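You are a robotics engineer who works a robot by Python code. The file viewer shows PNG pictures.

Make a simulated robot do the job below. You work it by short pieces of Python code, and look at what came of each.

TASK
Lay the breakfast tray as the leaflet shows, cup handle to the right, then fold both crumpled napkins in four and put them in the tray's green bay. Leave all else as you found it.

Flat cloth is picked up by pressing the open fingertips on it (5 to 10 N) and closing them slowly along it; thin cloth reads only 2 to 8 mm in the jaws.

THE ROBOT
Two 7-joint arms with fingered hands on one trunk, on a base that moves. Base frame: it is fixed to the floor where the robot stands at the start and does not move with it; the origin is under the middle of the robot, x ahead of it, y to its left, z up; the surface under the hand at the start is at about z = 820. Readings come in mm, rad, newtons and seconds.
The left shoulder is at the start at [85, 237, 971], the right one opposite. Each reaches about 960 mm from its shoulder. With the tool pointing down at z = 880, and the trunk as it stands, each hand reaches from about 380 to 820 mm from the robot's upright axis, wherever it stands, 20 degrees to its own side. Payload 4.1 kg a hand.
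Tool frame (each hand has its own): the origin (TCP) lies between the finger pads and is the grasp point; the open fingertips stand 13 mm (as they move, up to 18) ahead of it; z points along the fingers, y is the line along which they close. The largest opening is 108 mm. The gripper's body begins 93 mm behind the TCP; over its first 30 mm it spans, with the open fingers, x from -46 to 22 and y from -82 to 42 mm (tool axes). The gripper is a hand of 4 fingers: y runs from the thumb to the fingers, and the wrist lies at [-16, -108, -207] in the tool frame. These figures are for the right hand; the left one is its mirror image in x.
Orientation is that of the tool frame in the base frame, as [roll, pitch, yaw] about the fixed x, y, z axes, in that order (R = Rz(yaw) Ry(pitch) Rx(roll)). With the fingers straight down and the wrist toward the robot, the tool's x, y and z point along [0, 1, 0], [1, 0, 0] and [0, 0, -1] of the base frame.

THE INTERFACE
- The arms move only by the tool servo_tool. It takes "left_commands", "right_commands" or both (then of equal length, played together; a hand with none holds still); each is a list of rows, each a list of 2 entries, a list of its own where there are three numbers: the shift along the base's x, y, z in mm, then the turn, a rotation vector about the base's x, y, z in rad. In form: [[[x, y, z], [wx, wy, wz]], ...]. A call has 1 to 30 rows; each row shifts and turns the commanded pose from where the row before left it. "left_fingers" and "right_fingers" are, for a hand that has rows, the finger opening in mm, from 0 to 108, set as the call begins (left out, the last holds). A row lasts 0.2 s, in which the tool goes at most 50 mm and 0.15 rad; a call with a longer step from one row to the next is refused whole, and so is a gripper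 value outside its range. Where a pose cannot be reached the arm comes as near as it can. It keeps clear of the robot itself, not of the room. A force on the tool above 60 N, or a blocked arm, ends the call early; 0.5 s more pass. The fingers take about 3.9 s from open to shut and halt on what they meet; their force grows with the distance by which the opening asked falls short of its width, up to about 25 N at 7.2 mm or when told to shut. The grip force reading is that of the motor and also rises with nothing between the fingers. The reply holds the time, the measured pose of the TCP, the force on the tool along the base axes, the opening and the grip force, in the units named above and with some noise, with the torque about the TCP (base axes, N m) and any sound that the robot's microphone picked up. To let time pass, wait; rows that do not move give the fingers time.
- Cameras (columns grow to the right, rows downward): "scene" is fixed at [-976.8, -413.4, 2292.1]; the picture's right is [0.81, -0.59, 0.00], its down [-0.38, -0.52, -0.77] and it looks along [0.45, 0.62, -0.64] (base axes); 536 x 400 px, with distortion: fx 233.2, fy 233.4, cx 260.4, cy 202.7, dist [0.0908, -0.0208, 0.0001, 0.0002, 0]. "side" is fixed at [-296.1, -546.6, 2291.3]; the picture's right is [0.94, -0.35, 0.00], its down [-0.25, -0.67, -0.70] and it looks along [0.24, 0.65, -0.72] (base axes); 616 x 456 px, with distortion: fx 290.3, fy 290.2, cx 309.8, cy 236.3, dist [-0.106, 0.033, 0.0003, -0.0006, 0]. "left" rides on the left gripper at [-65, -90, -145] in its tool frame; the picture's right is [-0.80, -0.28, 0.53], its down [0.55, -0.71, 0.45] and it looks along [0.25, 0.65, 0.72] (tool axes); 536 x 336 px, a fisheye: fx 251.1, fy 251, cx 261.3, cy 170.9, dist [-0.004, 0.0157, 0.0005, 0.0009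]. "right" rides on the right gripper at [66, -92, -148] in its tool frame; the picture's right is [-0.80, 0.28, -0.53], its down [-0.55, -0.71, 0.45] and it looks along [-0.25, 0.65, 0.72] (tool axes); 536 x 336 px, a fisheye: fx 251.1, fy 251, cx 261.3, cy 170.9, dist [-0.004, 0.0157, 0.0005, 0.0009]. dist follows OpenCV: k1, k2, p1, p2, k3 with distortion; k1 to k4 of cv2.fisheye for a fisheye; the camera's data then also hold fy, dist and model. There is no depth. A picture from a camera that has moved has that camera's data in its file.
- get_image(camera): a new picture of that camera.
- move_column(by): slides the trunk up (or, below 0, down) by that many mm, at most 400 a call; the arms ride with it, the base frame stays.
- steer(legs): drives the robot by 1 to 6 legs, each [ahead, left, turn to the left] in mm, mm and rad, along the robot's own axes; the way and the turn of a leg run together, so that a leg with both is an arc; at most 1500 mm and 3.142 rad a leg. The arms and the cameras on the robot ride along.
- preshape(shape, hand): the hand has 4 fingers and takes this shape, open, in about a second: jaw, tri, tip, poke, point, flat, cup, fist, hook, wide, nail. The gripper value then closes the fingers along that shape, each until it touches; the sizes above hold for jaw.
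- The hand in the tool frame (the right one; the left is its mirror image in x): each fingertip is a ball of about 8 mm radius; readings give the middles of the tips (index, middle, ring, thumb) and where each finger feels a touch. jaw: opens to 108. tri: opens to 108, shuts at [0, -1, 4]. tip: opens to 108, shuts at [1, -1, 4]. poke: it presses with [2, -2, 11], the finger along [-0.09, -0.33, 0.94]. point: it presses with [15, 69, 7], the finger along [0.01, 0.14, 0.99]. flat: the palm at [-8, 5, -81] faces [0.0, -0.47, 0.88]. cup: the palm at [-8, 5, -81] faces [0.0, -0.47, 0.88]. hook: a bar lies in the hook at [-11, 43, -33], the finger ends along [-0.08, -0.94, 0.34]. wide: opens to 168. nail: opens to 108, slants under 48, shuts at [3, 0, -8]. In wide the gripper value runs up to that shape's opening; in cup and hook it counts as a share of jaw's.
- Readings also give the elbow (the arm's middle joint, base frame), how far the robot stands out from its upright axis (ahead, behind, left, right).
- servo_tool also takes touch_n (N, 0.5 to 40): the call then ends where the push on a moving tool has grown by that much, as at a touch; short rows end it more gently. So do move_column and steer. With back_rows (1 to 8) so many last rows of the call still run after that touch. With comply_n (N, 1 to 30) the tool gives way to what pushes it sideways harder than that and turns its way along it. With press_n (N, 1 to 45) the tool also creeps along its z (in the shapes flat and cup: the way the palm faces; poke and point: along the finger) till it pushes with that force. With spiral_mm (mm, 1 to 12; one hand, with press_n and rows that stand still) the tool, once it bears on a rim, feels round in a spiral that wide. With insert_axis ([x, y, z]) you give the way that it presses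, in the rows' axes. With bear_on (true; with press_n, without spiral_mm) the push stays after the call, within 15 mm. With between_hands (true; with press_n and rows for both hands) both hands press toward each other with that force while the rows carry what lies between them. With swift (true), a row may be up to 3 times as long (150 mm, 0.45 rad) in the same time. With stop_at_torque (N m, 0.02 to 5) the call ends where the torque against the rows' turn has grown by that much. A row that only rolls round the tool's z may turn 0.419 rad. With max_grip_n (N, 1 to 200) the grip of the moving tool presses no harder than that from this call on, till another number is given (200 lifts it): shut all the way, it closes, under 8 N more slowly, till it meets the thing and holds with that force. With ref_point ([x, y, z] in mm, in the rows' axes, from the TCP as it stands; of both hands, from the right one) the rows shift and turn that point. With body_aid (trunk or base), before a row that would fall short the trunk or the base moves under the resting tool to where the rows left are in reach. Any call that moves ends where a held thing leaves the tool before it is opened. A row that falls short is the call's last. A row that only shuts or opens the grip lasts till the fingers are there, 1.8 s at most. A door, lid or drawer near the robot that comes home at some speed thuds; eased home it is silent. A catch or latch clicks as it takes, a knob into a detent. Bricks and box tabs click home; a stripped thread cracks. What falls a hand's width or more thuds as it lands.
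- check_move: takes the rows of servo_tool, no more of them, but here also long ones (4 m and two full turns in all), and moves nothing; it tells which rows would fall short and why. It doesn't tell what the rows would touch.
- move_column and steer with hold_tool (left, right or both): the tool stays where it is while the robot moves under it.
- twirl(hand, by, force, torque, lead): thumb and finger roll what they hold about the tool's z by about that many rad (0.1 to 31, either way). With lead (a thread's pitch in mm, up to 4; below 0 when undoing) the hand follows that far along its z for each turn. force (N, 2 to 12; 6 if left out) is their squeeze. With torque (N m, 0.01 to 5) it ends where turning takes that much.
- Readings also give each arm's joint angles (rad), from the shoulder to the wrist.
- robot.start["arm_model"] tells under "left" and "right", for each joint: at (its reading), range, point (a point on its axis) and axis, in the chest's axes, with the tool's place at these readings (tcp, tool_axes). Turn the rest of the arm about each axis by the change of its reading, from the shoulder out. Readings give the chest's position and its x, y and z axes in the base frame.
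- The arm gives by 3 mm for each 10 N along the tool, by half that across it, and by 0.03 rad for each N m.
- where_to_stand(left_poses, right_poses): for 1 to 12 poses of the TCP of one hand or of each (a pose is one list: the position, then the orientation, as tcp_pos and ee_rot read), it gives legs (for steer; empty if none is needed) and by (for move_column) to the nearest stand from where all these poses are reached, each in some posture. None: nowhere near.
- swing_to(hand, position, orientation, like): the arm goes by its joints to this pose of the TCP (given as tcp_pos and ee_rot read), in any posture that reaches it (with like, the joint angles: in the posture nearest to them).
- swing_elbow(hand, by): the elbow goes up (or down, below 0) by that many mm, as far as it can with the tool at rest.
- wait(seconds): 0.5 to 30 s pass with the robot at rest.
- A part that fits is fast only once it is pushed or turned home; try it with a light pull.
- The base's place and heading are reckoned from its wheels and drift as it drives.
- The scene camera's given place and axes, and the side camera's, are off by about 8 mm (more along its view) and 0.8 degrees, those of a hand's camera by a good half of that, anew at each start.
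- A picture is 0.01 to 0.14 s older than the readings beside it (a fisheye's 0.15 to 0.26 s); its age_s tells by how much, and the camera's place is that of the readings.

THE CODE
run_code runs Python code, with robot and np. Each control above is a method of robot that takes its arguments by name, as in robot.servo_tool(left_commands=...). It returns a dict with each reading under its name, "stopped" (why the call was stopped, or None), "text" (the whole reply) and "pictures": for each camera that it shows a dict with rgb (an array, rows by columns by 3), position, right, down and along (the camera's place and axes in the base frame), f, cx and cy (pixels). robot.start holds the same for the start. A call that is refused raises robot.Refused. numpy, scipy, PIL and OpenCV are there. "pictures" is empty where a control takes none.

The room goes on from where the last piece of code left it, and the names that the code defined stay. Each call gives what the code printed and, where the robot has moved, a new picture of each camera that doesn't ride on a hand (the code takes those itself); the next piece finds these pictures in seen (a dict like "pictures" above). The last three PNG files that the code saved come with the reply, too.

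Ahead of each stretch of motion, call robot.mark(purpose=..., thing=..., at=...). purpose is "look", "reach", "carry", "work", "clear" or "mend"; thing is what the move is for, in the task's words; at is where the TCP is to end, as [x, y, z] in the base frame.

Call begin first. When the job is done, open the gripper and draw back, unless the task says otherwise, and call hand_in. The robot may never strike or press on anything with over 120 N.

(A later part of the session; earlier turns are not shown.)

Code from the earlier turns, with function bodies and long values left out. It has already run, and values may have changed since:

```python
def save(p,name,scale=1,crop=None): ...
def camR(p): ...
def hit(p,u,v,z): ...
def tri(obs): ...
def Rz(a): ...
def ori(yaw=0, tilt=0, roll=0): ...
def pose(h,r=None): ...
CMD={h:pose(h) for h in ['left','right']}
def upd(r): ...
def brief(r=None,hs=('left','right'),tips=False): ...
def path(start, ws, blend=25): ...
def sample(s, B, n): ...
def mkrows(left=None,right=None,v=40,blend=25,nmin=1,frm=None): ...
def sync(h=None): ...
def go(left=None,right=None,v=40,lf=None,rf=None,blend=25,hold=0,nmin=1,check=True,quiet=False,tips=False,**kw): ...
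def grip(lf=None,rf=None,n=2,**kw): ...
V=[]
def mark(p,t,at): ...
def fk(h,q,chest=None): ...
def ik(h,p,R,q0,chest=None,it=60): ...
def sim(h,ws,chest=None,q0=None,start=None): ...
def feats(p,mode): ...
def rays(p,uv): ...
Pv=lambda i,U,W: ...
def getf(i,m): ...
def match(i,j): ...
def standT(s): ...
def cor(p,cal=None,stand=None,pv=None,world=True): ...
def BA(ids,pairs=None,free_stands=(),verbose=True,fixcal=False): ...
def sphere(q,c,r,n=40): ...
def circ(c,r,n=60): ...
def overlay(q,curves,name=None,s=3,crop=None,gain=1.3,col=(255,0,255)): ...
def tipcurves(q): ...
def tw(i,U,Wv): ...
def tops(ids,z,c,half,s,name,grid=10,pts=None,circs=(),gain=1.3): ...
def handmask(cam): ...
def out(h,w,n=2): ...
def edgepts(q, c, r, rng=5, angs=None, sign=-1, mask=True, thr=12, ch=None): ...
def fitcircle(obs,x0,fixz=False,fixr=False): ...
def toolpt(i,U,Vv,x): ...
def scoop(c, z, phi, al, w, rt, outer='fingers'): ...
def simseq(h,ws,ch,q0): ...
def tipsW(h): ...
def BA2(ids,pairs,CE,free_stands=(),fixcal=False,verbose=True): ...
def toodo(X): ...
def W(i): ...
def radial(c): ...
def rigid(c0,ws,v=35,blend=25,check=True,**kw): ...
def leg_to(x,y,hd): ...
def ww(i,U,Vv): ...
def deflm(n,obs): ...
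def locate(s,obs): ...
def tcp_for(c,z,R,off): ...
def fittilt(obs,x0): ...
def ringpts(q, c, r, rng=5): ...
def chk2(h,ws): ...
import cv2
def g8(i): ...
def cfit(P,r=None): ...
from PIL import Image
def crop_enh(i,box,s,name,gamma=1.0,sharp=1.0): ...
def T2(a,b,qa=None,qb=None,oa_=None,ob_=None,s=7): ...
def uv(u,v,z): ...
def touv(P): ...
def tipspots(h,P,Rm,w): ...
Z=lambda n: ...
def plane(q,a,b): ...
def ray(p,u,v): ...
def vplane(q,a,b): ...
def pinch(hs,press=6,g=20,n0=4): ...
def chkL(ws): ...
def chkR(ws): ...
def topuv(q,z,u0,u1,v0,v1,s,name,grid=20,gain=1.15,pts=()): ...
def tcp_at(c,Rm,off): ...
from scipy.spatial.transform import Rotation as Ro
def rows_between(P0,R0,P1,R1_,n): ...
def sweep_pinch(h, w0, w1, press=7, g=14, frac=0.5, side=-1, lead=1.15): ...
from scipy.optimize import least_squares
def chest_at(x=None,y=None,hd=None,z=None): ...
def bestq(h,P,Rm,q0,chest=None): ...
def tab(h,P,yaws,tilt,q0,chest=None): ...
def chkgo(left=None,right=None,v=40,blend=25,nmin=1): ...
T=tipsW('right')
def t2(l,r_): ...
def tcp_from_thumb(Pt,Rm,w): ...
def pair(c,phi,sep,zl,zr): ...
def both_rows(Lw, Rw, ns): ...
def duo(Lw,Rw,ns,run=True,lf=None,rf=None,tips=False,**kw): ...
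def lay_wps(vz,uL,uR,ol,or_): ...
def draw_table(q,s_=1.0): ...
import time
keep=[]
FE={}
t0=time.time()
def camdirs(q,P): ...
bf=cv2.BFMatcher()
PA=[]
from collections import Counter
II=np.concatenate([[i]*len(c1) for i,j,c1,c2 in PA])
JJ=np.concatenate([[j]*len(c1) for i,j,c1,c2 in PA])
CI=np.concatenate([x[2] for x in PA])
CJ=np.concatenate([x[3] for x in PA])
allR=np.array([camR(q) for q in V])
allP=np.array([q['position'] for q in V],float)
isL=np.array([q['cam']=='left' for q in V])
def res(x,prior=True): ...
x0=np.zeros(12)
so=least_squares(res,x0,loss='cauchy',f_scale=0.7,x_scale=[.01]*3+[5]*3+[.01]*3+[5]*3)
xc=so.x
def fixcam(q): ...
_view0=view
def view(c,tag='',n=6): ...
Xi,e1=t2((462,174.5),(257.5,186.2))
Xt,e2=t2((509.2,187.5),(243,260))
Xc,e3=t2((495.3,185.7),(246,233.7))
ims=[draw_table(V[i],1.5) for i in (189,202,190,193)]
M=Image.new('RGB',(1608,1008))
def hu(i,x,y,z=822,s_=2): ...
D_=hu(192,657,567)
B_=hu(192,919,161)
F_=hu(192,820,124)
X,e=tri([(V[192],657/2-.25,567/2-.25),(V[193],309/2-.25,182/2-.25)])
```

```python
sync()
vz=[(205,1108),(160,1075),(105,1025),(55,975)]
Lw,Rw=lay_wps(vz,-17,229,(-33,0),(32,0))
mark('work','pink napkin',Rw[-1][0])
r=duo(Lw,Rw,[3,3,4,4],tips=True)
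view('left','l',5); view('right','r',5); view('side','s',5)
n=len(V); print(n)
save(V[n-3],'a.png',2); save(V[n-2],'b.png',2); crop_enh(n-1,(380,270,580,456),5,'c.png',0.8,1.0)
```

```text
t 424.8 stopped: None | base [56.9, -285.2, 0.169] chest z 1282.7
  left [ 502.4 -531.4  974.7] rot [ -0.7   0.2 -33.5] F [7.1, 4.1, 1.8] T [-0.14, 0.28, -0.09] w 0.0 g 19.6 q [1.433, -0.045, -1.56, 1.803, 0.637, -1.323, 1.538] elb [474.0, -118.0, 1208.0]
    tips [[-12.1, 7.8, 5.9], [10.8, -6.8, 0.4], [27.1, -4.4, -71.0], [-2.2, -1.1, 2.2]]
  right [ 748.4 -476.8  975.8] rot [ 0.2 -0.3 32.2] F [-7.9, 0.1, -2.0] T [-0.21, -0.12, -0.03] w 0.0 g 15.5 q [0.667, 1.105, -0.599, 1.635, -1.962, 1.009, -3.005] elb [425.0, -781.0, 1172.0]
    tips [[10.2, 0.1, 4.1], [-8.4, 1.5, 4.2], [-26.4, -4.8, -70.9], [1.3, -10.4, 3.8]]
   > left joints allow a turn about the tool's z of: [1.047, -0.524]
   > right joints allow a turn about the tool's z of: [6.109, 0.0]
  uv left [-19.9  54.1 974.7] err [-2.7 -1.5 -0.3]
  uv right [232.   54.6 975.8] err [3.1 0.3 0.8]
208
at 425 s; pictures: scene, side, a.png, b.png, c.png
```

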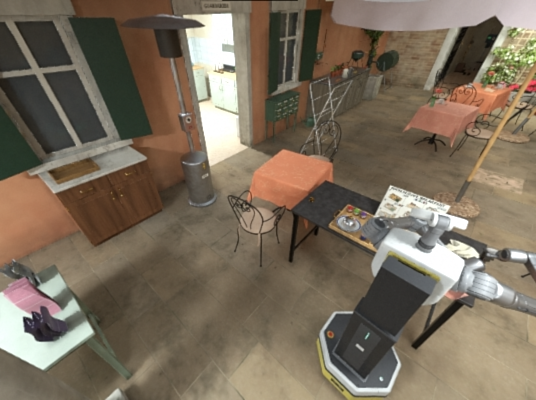

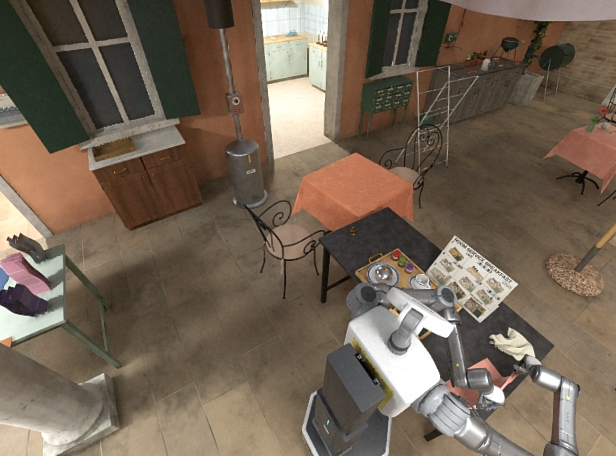

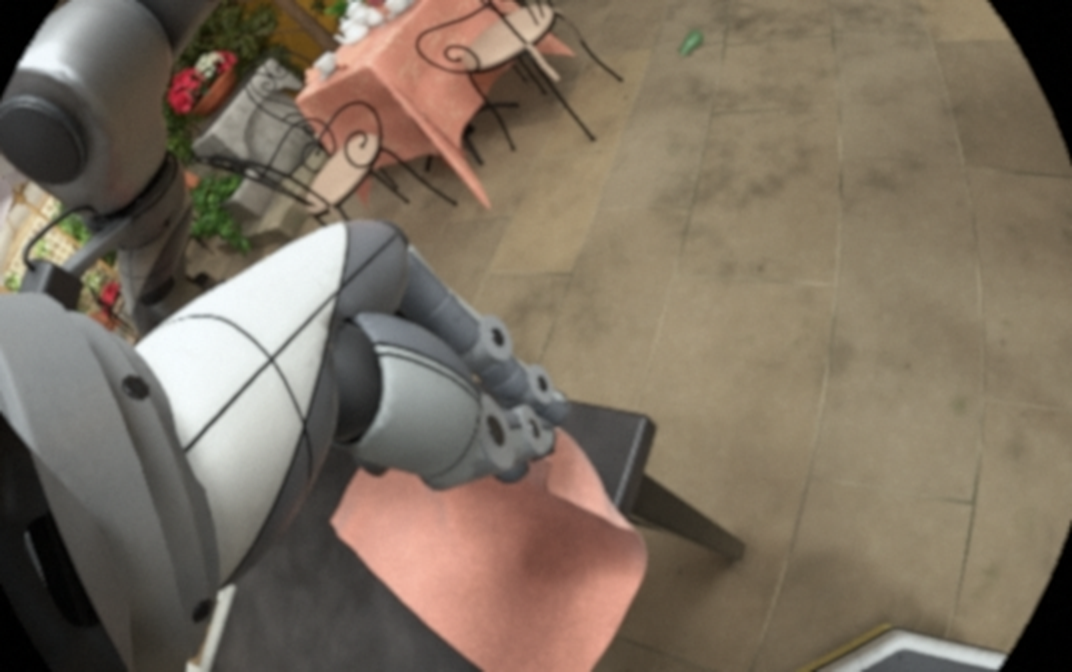

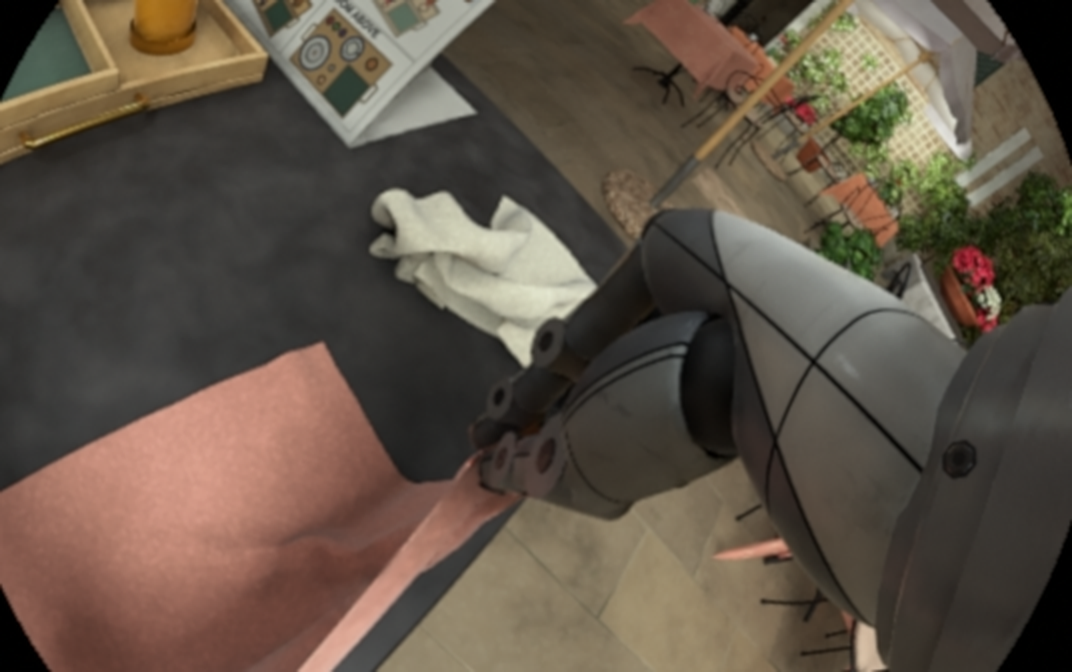

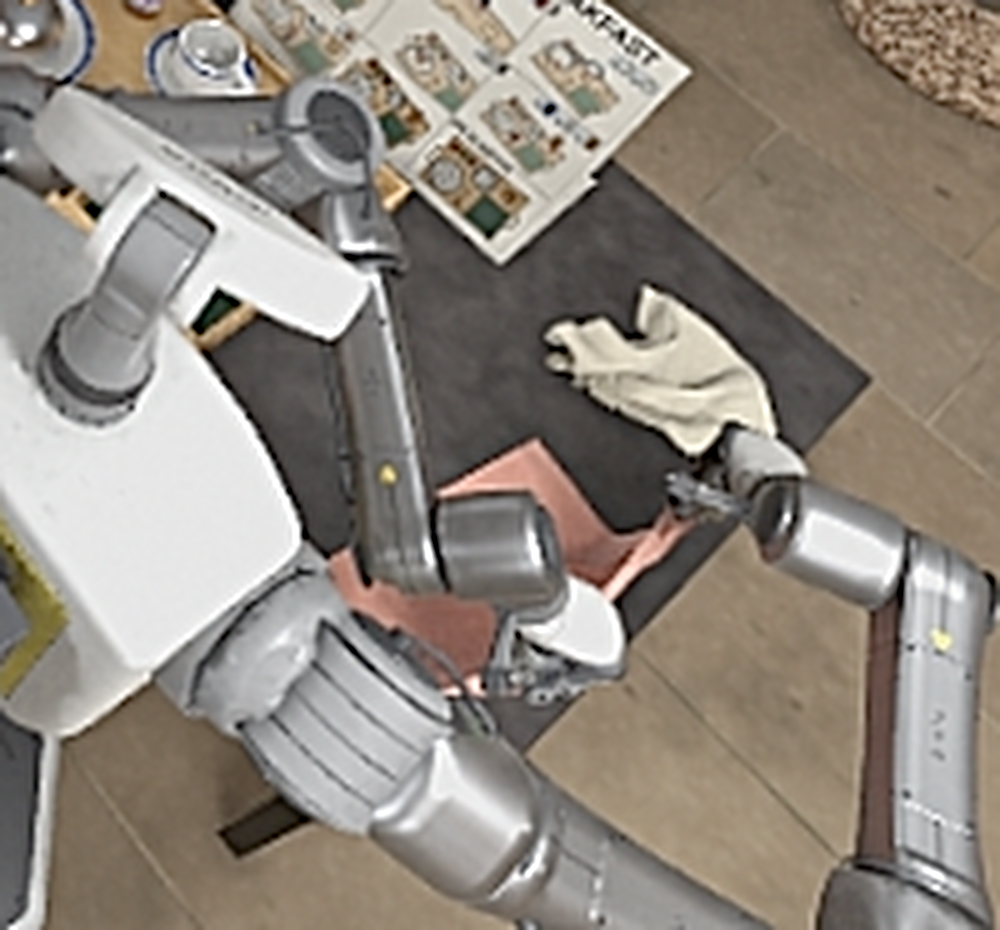

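```python
a_=topuv(V[205],822,-60,320,-20,300,2.4,None); b_=topuv(V[206],822,-60,320,-20,300,2.4,None)
Image.fromarray(np.hstack([a_,b_])).save('a.png')
print(hu(205,331,522),hu(206,323,342),hu(206,0,493),hu(205,480,670),hu(205,594,670,816),hu(205,647,550,816))
```

```text
[275.1 169.5 822. ] [275.1 169.7 822. ] [ 48.4 206.3 822. ] [ 54.8 207.5 822. ] [-21.9 170.3 816. ] [-26.9  83.3 816. ]
at 425 s; pictures: a.png
```

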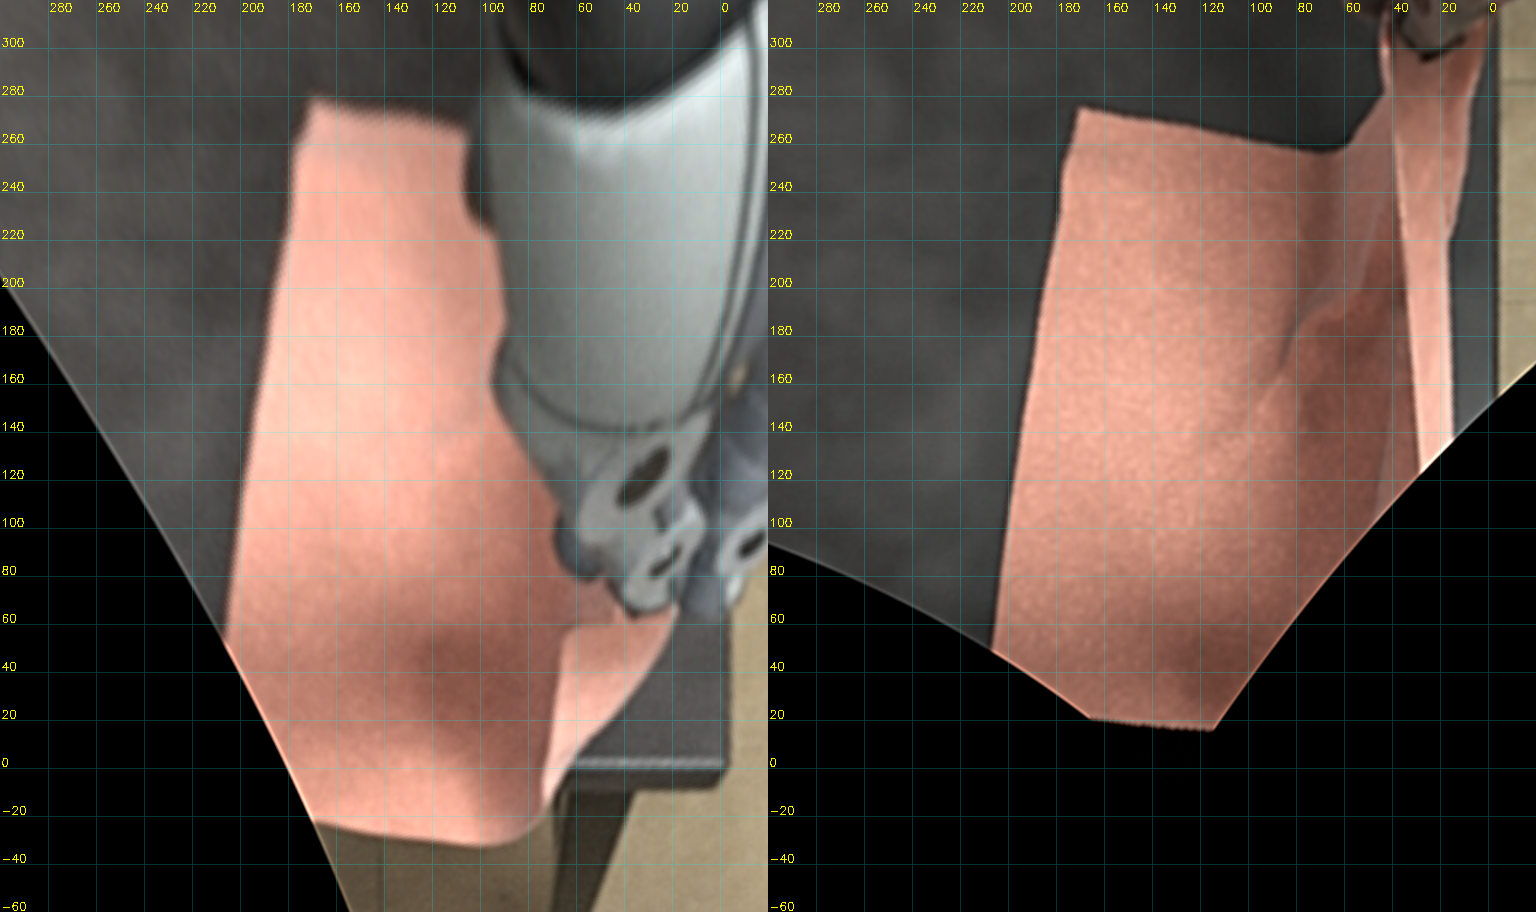

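```python
sync()
e1=np.array([0.989,-0.150]); e2=np.array([0.150,0.989]); Dp=np.array([-13,217.])
FL=Dp+10*e1-144.5*e2; FR=FL+238*e1   # the command is about 6 mm wider than the measured pose
def arcp(F,Rr,th,k=0.07):
    t=np.radians(th); rho=Rr*(1-k*np.sin(2*t)); q=F+rho*np.sin(t)*e2
    return uv(q[0],q[1],827+rho*np.cos(t))
ths=[8,30,52,72]
Lw=[(arcp(FL,140,th),ori(-33-th*0.1,th*0.2)) for th in ths]
Rw=[(arcp(FR,122,th),ori(30+th*0.08,-th*0.15)) for th in ths]
print([np.round(touv(w[0])) for w in Lw],[np.round(touv(w[0])) for w in Rw])
duo(Lw,Rw,[3,3,3,4],run=False)
```

```text
[array([-22.,  92., 963.]), array([-15., 138., 941.]), array([ -9., 174., 907.]), array([ -6., 199., 868.])] [array([213.,  53., 946.]), array([219.,  94., 926.]), array([224., 126., 897.]), array([227., 147., 863.])]
n 13 {'left': (np.float64(20.0), np.float64(0.032)), 'right': (np.float64(19.5), np.float64(0.024))} sep [251, 248, 242, 238, 238, 238, 238, 238, 238, 238, 238, 238, 238, 238]
every row is in reach
at 425 s; pictures: scene, side
```

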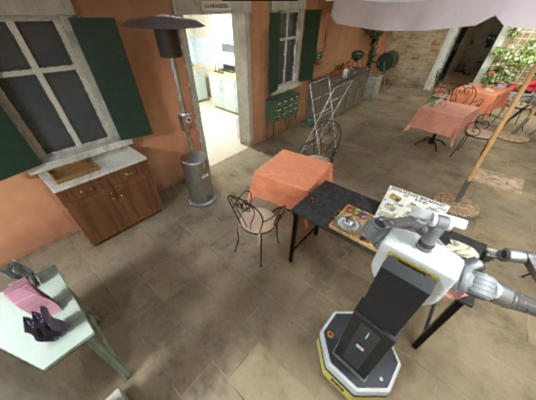

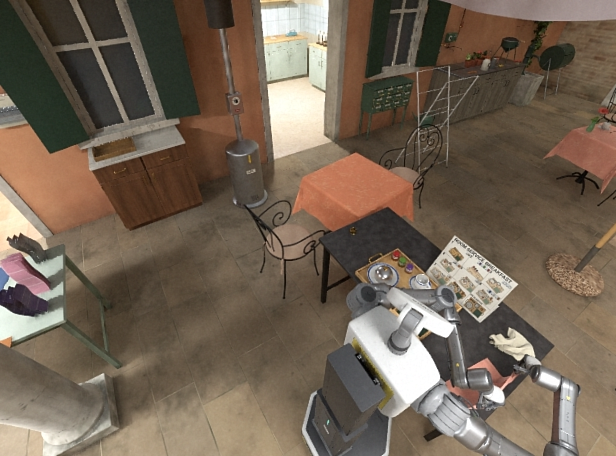

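```python
mark('work','pink napkin',Rw[-1][0])
r=duo(Lw,Rw,[3,3,3,4],tips=True)
view('left','l',5); view('right','r',5); view('side','s',5)
n=len(V); print(n)
save(V[n-3],'a.png',2); save(V[n-2],'b.png',2); crop_enh(n-1,(420,300,560,440),7,'c.png',0.8,1.0)
```

```text
t 428.3 stopped: None | base [56.9, -285.3, 0.169] chest z 1282.4
  left [ 482.5 -387.9  868. ] rot [ -0.  -14.3 -40.1] F [0.4, 0.9, 1.2] T [0.14, 0.11, 0.02] w 0.0 g 19.4 q [1.136, 0.312, -1.911, 2.025, -0.11, -1.133, 1.677] elb [441.0, 46.0, 1124.0]
    tips [[-12.0, 7.0, 5.8], [10.8, -6.8, 0.4], [27.1, -4.4, -71.0], [-1.8, -0.9, 2.8]]
  right [ 724.7 -387.5  861.6] rot [-0.4 10.1 35.5] F [-3.5, 1.5, -1.1] T [-0.23, -0.47, -0.25] w 0.0 g 16.2 q [0.742, 0.84, -0.791, 1.484, -2.14, 1.086, -2.946] elb [465.9, -700.0, 1115.0]
    tips [[9.8, 0.5, 4.0], [-5.9, 1.9, 4.0], [-26.4, -4.8, -70.9], [1.6, -7.3, 3.9]]
   > left joints allow a turn about the tool's z of: [2.793, -1.222]
   > right joints allow a turn about the tool's z of: [2.967, 0.0]
  uv left [ -8.6 198.6 868. ] err [-2.8 -0.9 -0.5]
  uv right [228.1 147.  861.6] err [ 0.8  0.2 -1.5]
211
at 429 s; pictures: scene, side, a.png, b.png, c.png
```

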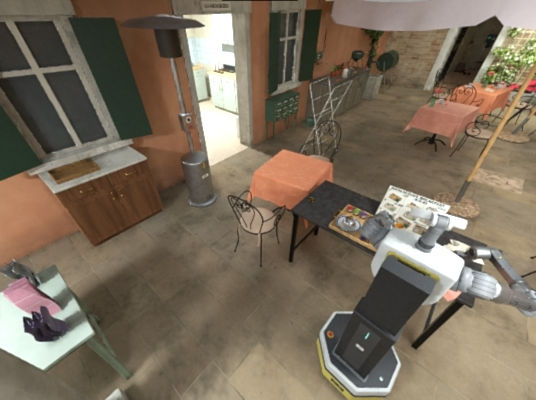

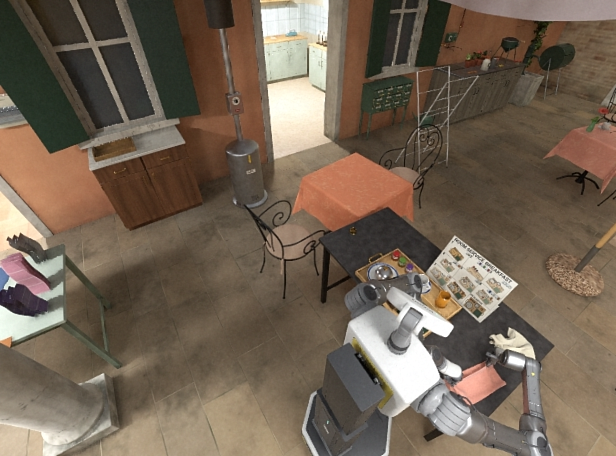

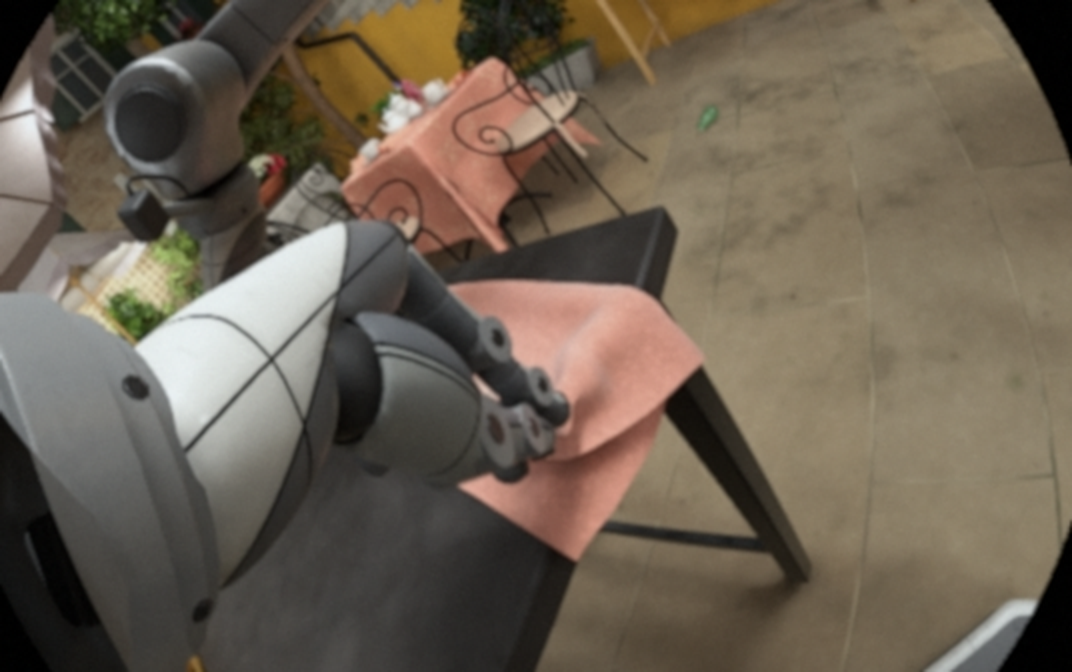

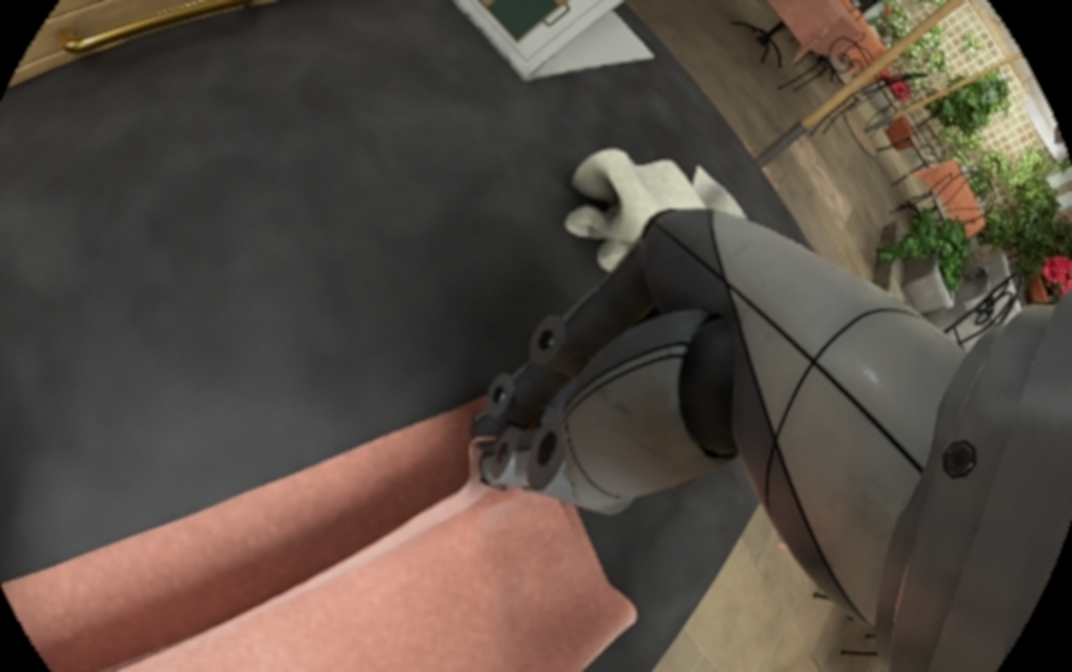

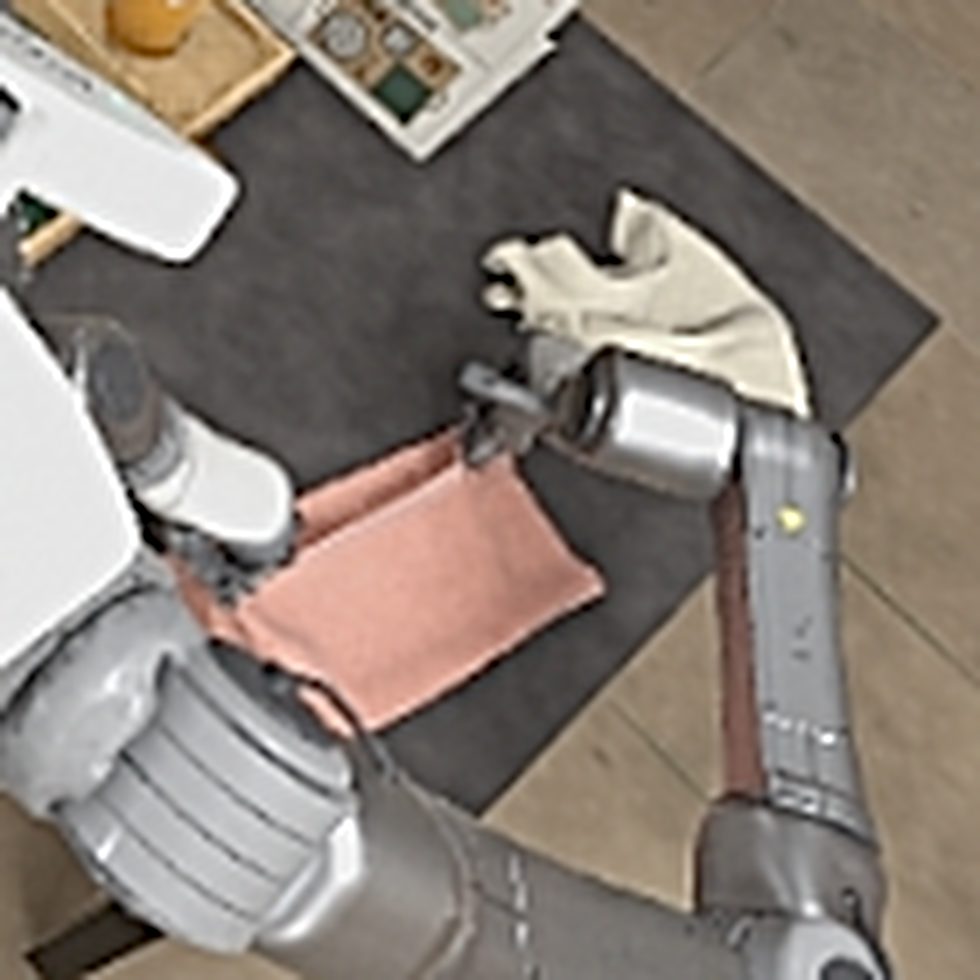

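```python
a_=topuv(V[208],822,-60,320,-20,300,2.4,None); b_=topuv(V[209],822,-60,320,-20,300,2.4,None)
Image.fromarray(np.hstack([a_,b_])).save('a.png')
print('D',hu(208,578,561,820),hu(208,578,561,812),'fold near',hu(208,703,363,805),hu(208,703,363,795),'fold at edge',hu(208,635,286,826),'far fold',hu(209,636,615,826),'edge',hu(209,5,583),hu(209,483,398))
crop_enh(208,(230,130,370,290),6,'b.png',0.7,1.0); crop_enh(209,(200,170,330,320),6,'c.png',0.7,1.0)
```

```text
D [-17.2 233.9 820. ] [-11.4 232.5 812. ] fold near [-42.9 123.6 805. ] [-37.7 116.1 795. ] fold at edge [ -2.1  81.6 826. ] far fold [239.6  33.5 826. ] edge [ 37.2 218.2 822. ] [248.  165.6 822. ]
at 429 s; pictures: a.png, b.png, c.png
```

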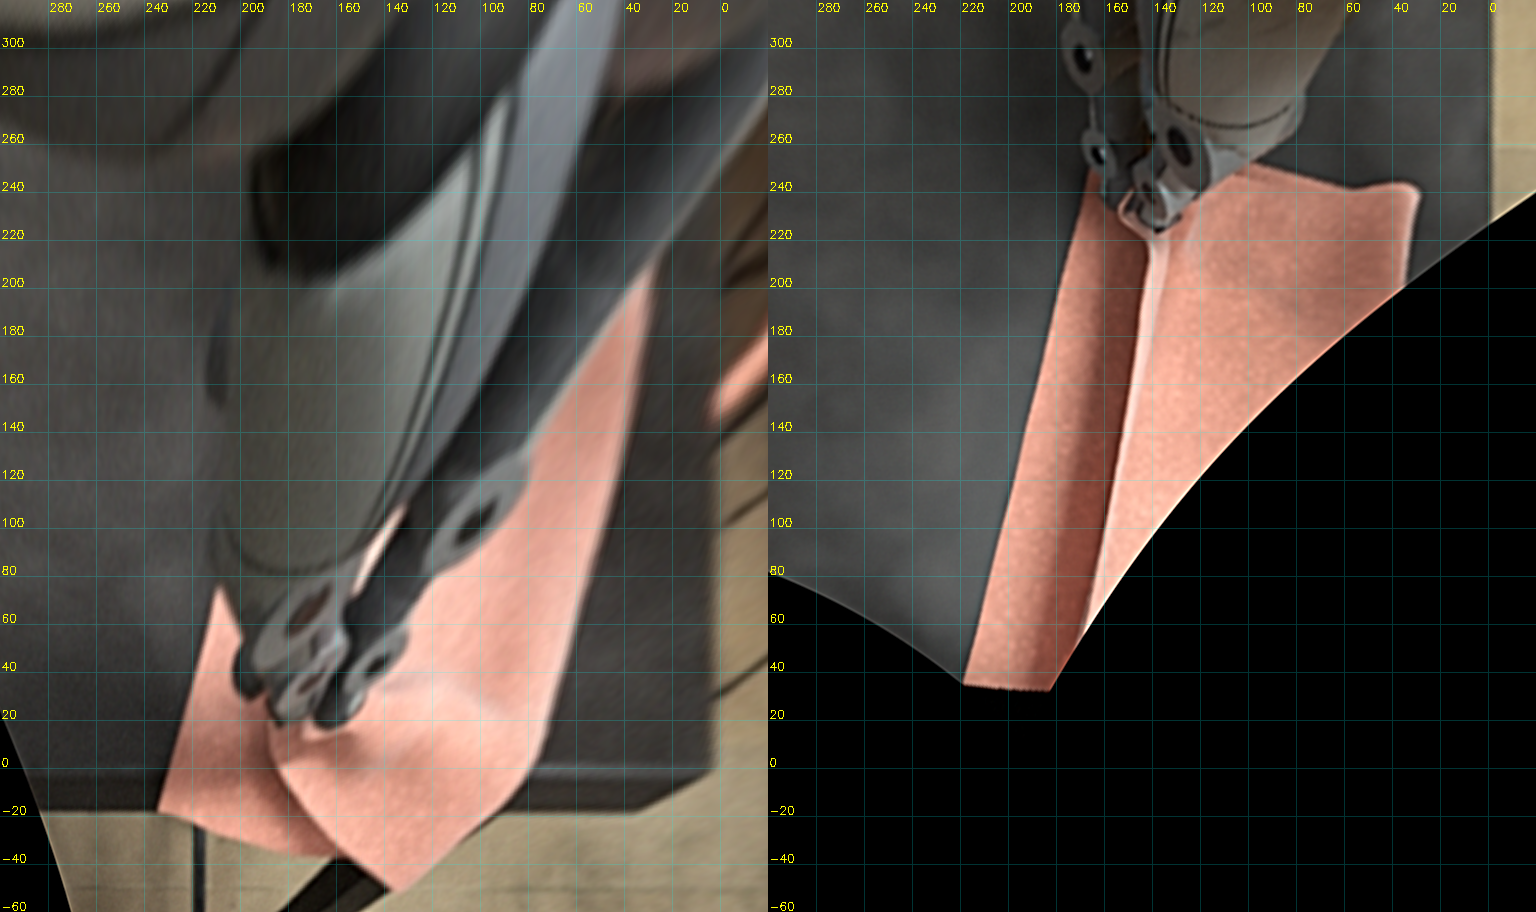

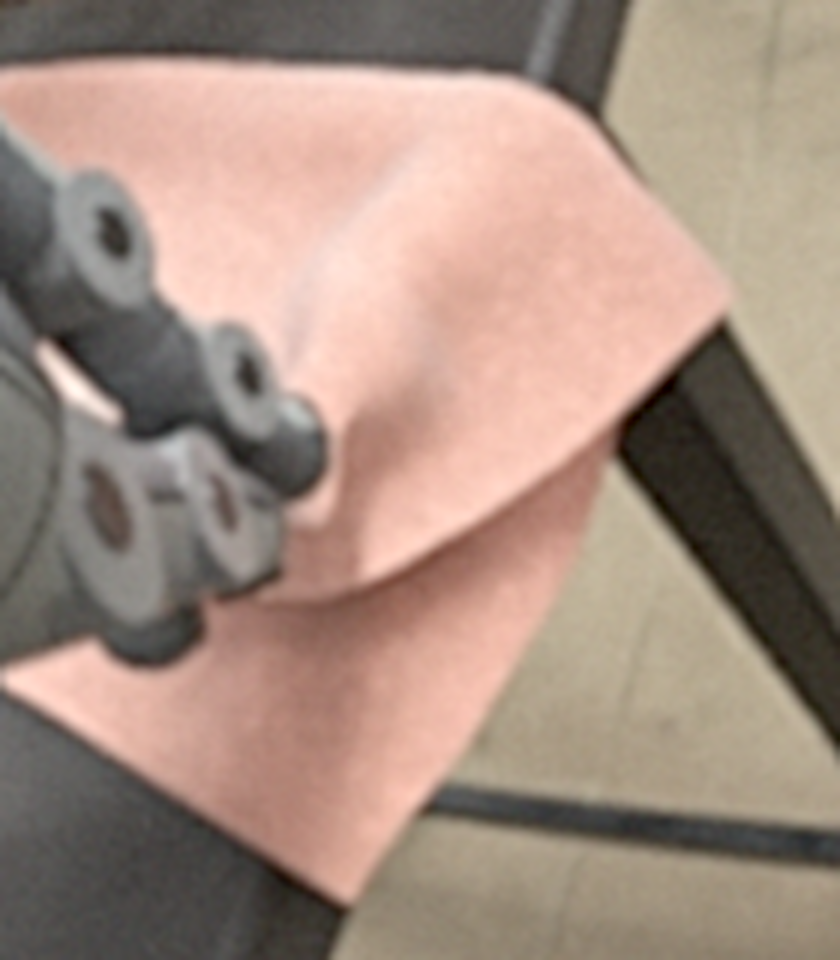

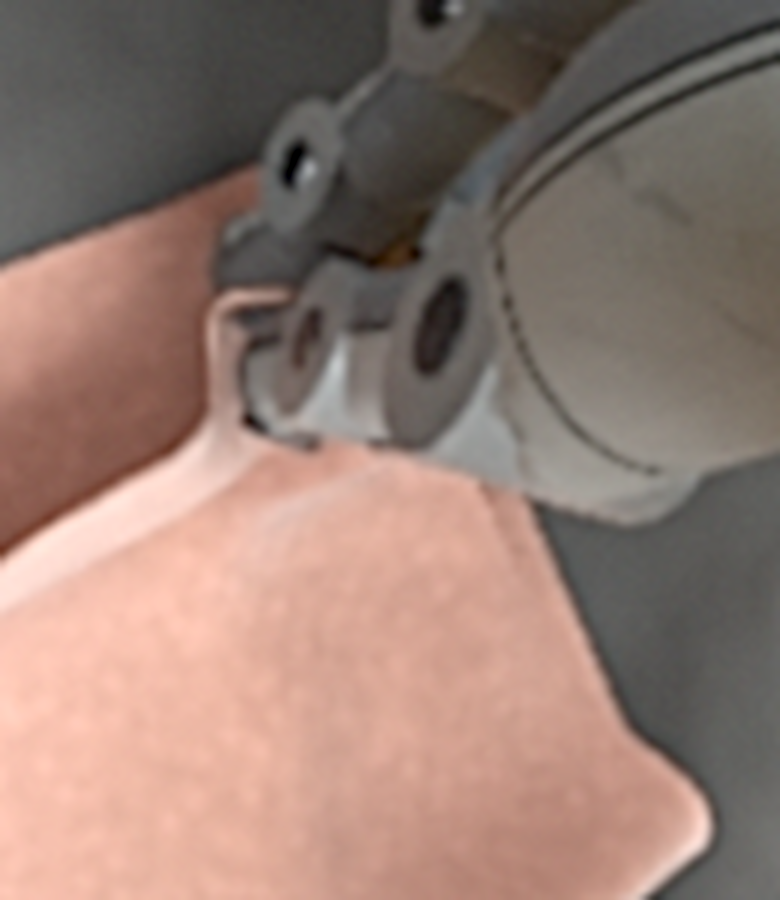

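```python
Lw=[(uv(0,214,853),ori(-40,14)),(uv(4,222,840),ori(-40,14))]
Rw=[(uv(231,152,850),ori(35,-10)),(uv(234,155,840),ori(35,-10))]
mark('work','pink napkin',Rw[-1][0])
r=duo(Lw,Rw,[3,3],tips=True)
view('left','l',5); view('right','r',5); view('side','s',5)
n=len(V); print(n)
a_=topuv(V[n-3],822,-60,320,-20,300,2.4,None); b_=topuv(V[n-2],822,-60,320,-20,300,2.4,None)
Image.fromarray(np.hstack([a_,b_])).save('a.png')
crop_enh(n-3,(220,110,380,290),5,'b.png',0.7,1.0); crop_enh(n-1,(420,300,560,440),7,'c.png',0.8,1.0)
```

```text
t 430.6 stopped: None | base [56.9, -285.3, 0.169] chest z 1283.4
  left [ 486.8 -363.7  839.8] rot [ -0.1 -13.8 -40.2] F [2.5, 0.7, 3.5] T [0.21, 0.51, -0.12] w 0.0 g 20.0 q [1.093, 0.361, -1.941, 1.981, -0.173, -1.056, 1.689] elb [429.0, 67.0, 1115.0]
    tips [[-12.9, 7.3, 6.7], [10.8, -6.8, 0.4], [27.1, -4.4, -71.0], [-1.8, -0.9, 2.8]]
  right [ 729.5 -377.6  838.2] rot [-0.1  9.7 35. ] F [-2.7, 1.0, -1.5] T [-0.06, -0.31, -0.19] w 0.0 g 16.0 q [0.733, 0.796, -0.806, 1.426, -2.166, 1.038, -2.95] elb [467.0, -688.0, 1104.0]
    tips [[9.8, 0.5, 4.0], [-7.6, 2.0, 4.4], [-26.4, -4.8, -70.9], [1.6, -7.3, 3.9]]
   > left joints allow a turn about the tool's z of: [2.967, -1.396]
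   > right joints allow a turn about the tool's z of: [2.793, 0.0]
  uv left [8.000e-01 2.213e+02 8.398e+02] err [-2.9 -1.4 -0.2]
  uv right [234.9 155.6 838.2] err [ 0.7  0.8 -1.8]
214
at 431 s; pictures: scene, side, a.png, b.png, c.png
```

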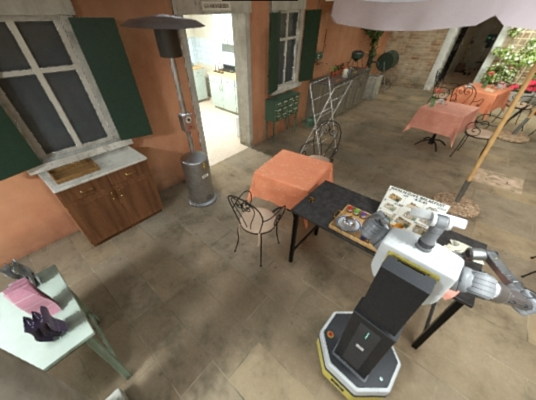

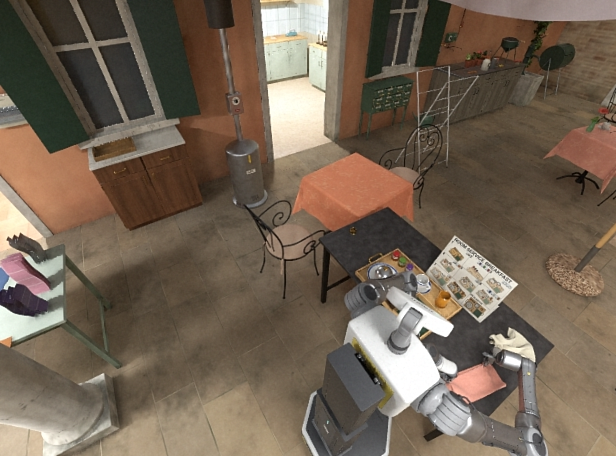

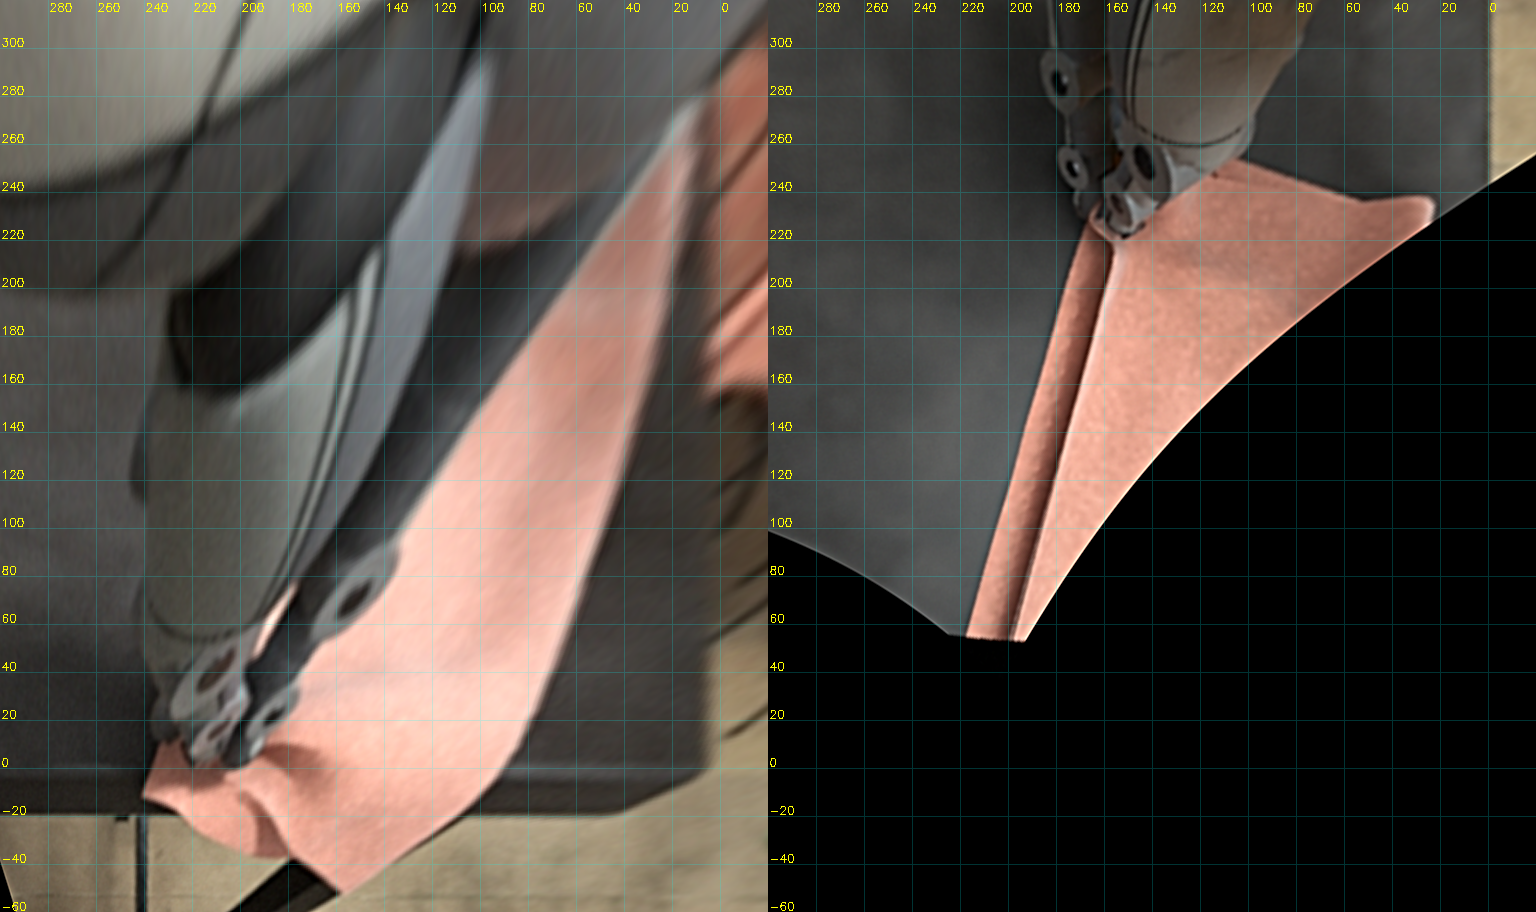

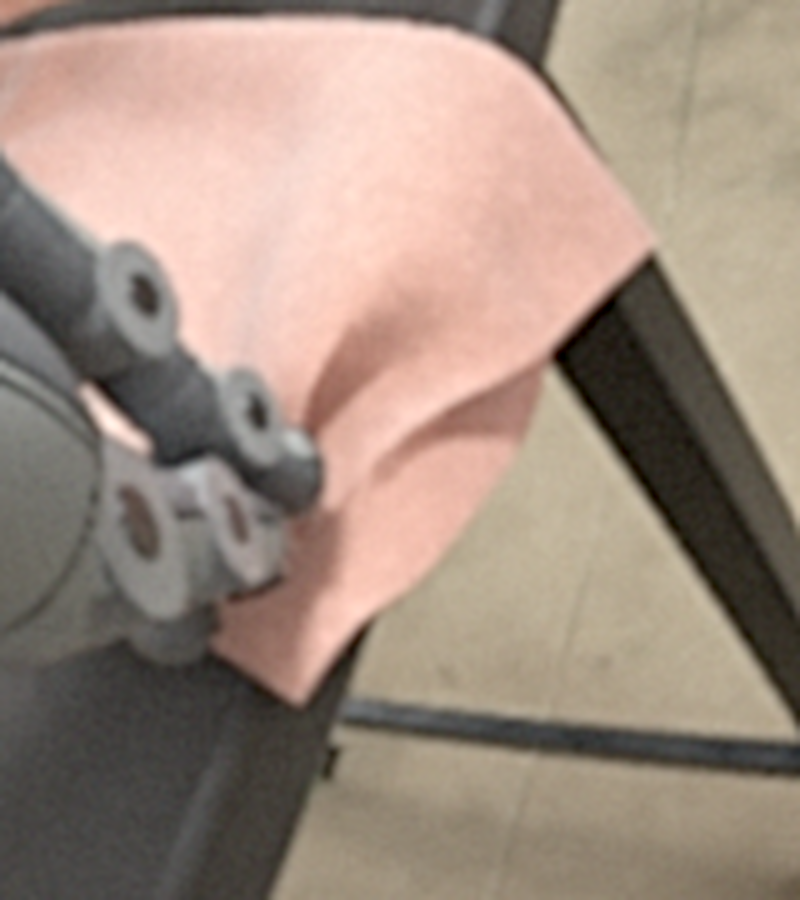

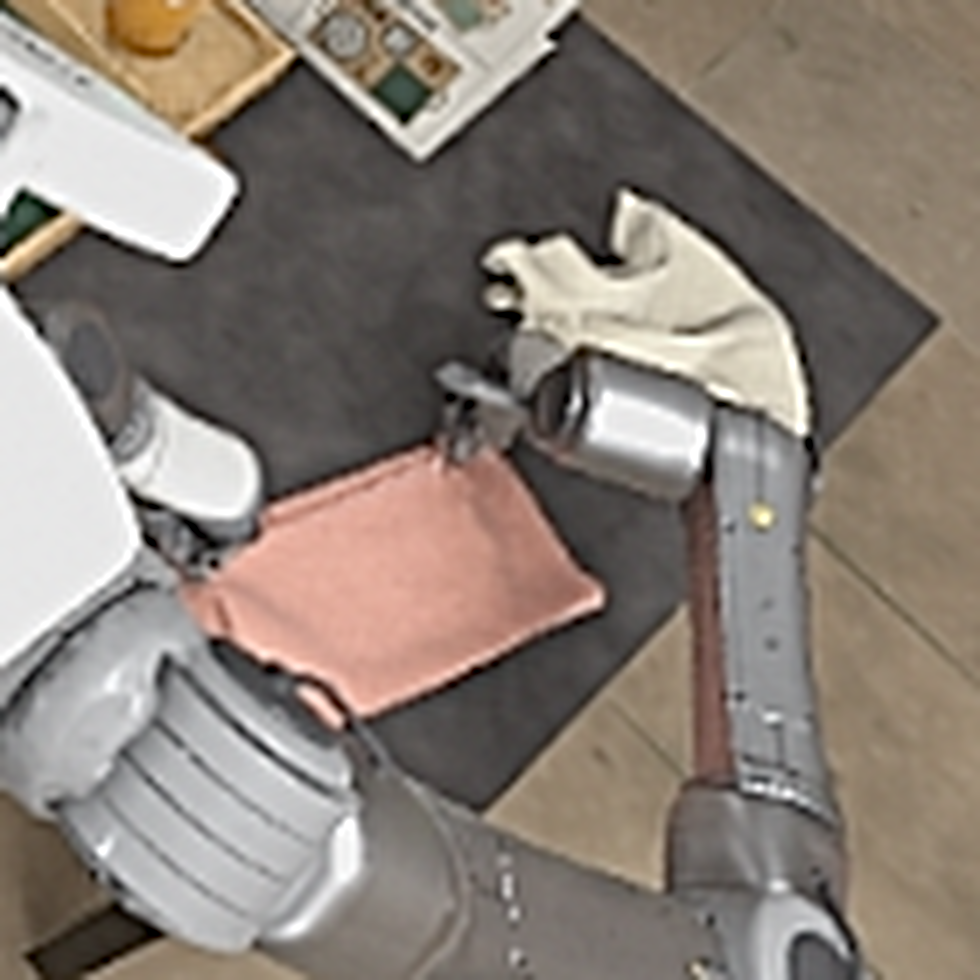

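```python
sync('right')
mark('work','pink napkin',uv(240,224,835))
r=go(right=[(uv(233,153,837),ori(35,4))],v=30,quiet=True)
r=upd(robot.servo_tool(right_commands=Z(3),press_n=4.5)); brief(r,['right'],True); sync('right')
P0,R0=CMD['right']; pv=pose('left')[0].copy(); pv[2]=P0[2]
rows=[]; Pp=P0.copy()
ang=np.radians(16.5)*np.array([0.08,0.24,0.42,0.6,0.78,0.92,1.0]); prev=0
for a_ in ang:
    Pn=pv+Rz(a_)@(P0-pv)*(1-0.012*a_/ang[-1]); rows.append([list(map(float,Pn-Pp)),[0,0,float((a_-prev)*0.45)]]); Pp=Pn; prev=a_
print(robot.check_move(right_commands=rows)['text'].split('\n')[0])
r=upd(robot.servo_tool(right_commands=rows,press_n=4.5)); brief(r,['left','right'],True); sync('right'); print(touv(pose('right')[0]))
view('left','l',5); view('right','r',5); view('side','s',5)
n=len(V); print(n)
a_=topuv(V[n-3],822,-60,320,-20,300,2.4,None); b_=topuv(V[n-2],822,-60,320,-20,300,2.4,None)
Image.fromarray(np.hstack([a_,b_])).save('a.png')
crop_enh(n-3,(220,110,380,290),5,'b.png',0.7,1.0); crop_enh(n-1,(420,300,560,440),7,'c.png',0.8,1.0)
```

```text
t 434.0 stopped: None | base [56.9, -285.3, 0.169] chest z 1283.4
  right [ 728.6 -380.4  835.9] rot [-0.3 -4.  34.9] F [-3.0, -0.6, 4.6] T [-0.11, -0.26, -0.1] w 0.0 g 15.9 q [0.681, 0.906, -0.892, 1.559, -2.271, 0.735, -2.789] elb [446.0, -726.0, 1115.0]
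    tips [[9.8, 0.5, 4.0], [-7.6, 2.0, 4.4], [-26.4, -4.8, -70.9], [0.7, -8.4, 3.1]]
   > left_mean force: [1.26, 0.25, 1.67]
   > right_mean force: [-2.89, -0.43, 3.15]
   > right joints allow a turn about the tool's z of: [6.283, -0.175]
every row is in reach
t 436.0 stopped: None | base [56.9, -285.2, 0.169] chest z 1283.4
  left [ 487.  -363.8  839.5] rot [ -0.1 -13.8 -40.1] F [0.0, 0.8, 2.4] T [0.11, 0.08, 0.23] w 0.0 g 20.4 q [1.093, 0.361, -1.941, 1.977, -0.173, -1.056, 1.689] elb [429.0, 67.0, 1114.0]
    tips [[-12.9, 7.3, 6.7], [10.8, -6.8, 0.4], [27.1, -4.4, -71.0], [-1.8, -0.9, 2.8]]
  right [ 720.9 -311.9  836. ] rot [-0.1 -4.3 42. ] F [-1.4, 0.5, 1.3] T [0.01, -0.35, -0.21] w 0.0 g 15.9 q [0.754, 0.803, -0.951, 1.515, -2.248, 0.737, -2.857] elb [470.0, -686.0, 1107.0]
    tips [[9.8, 0.5, 4.0], [-7.6, 2.0, 4.4], [-26.4, -4.8, -70.9], [0.7, -8.4, 3.1]]
   > right joints allow a turn about the tool's z of: [6.283, 0.0]
[240.6 221.6 836. ]
217
at 437 s; pictures: scene, side, a.png, b.png, c.png
```

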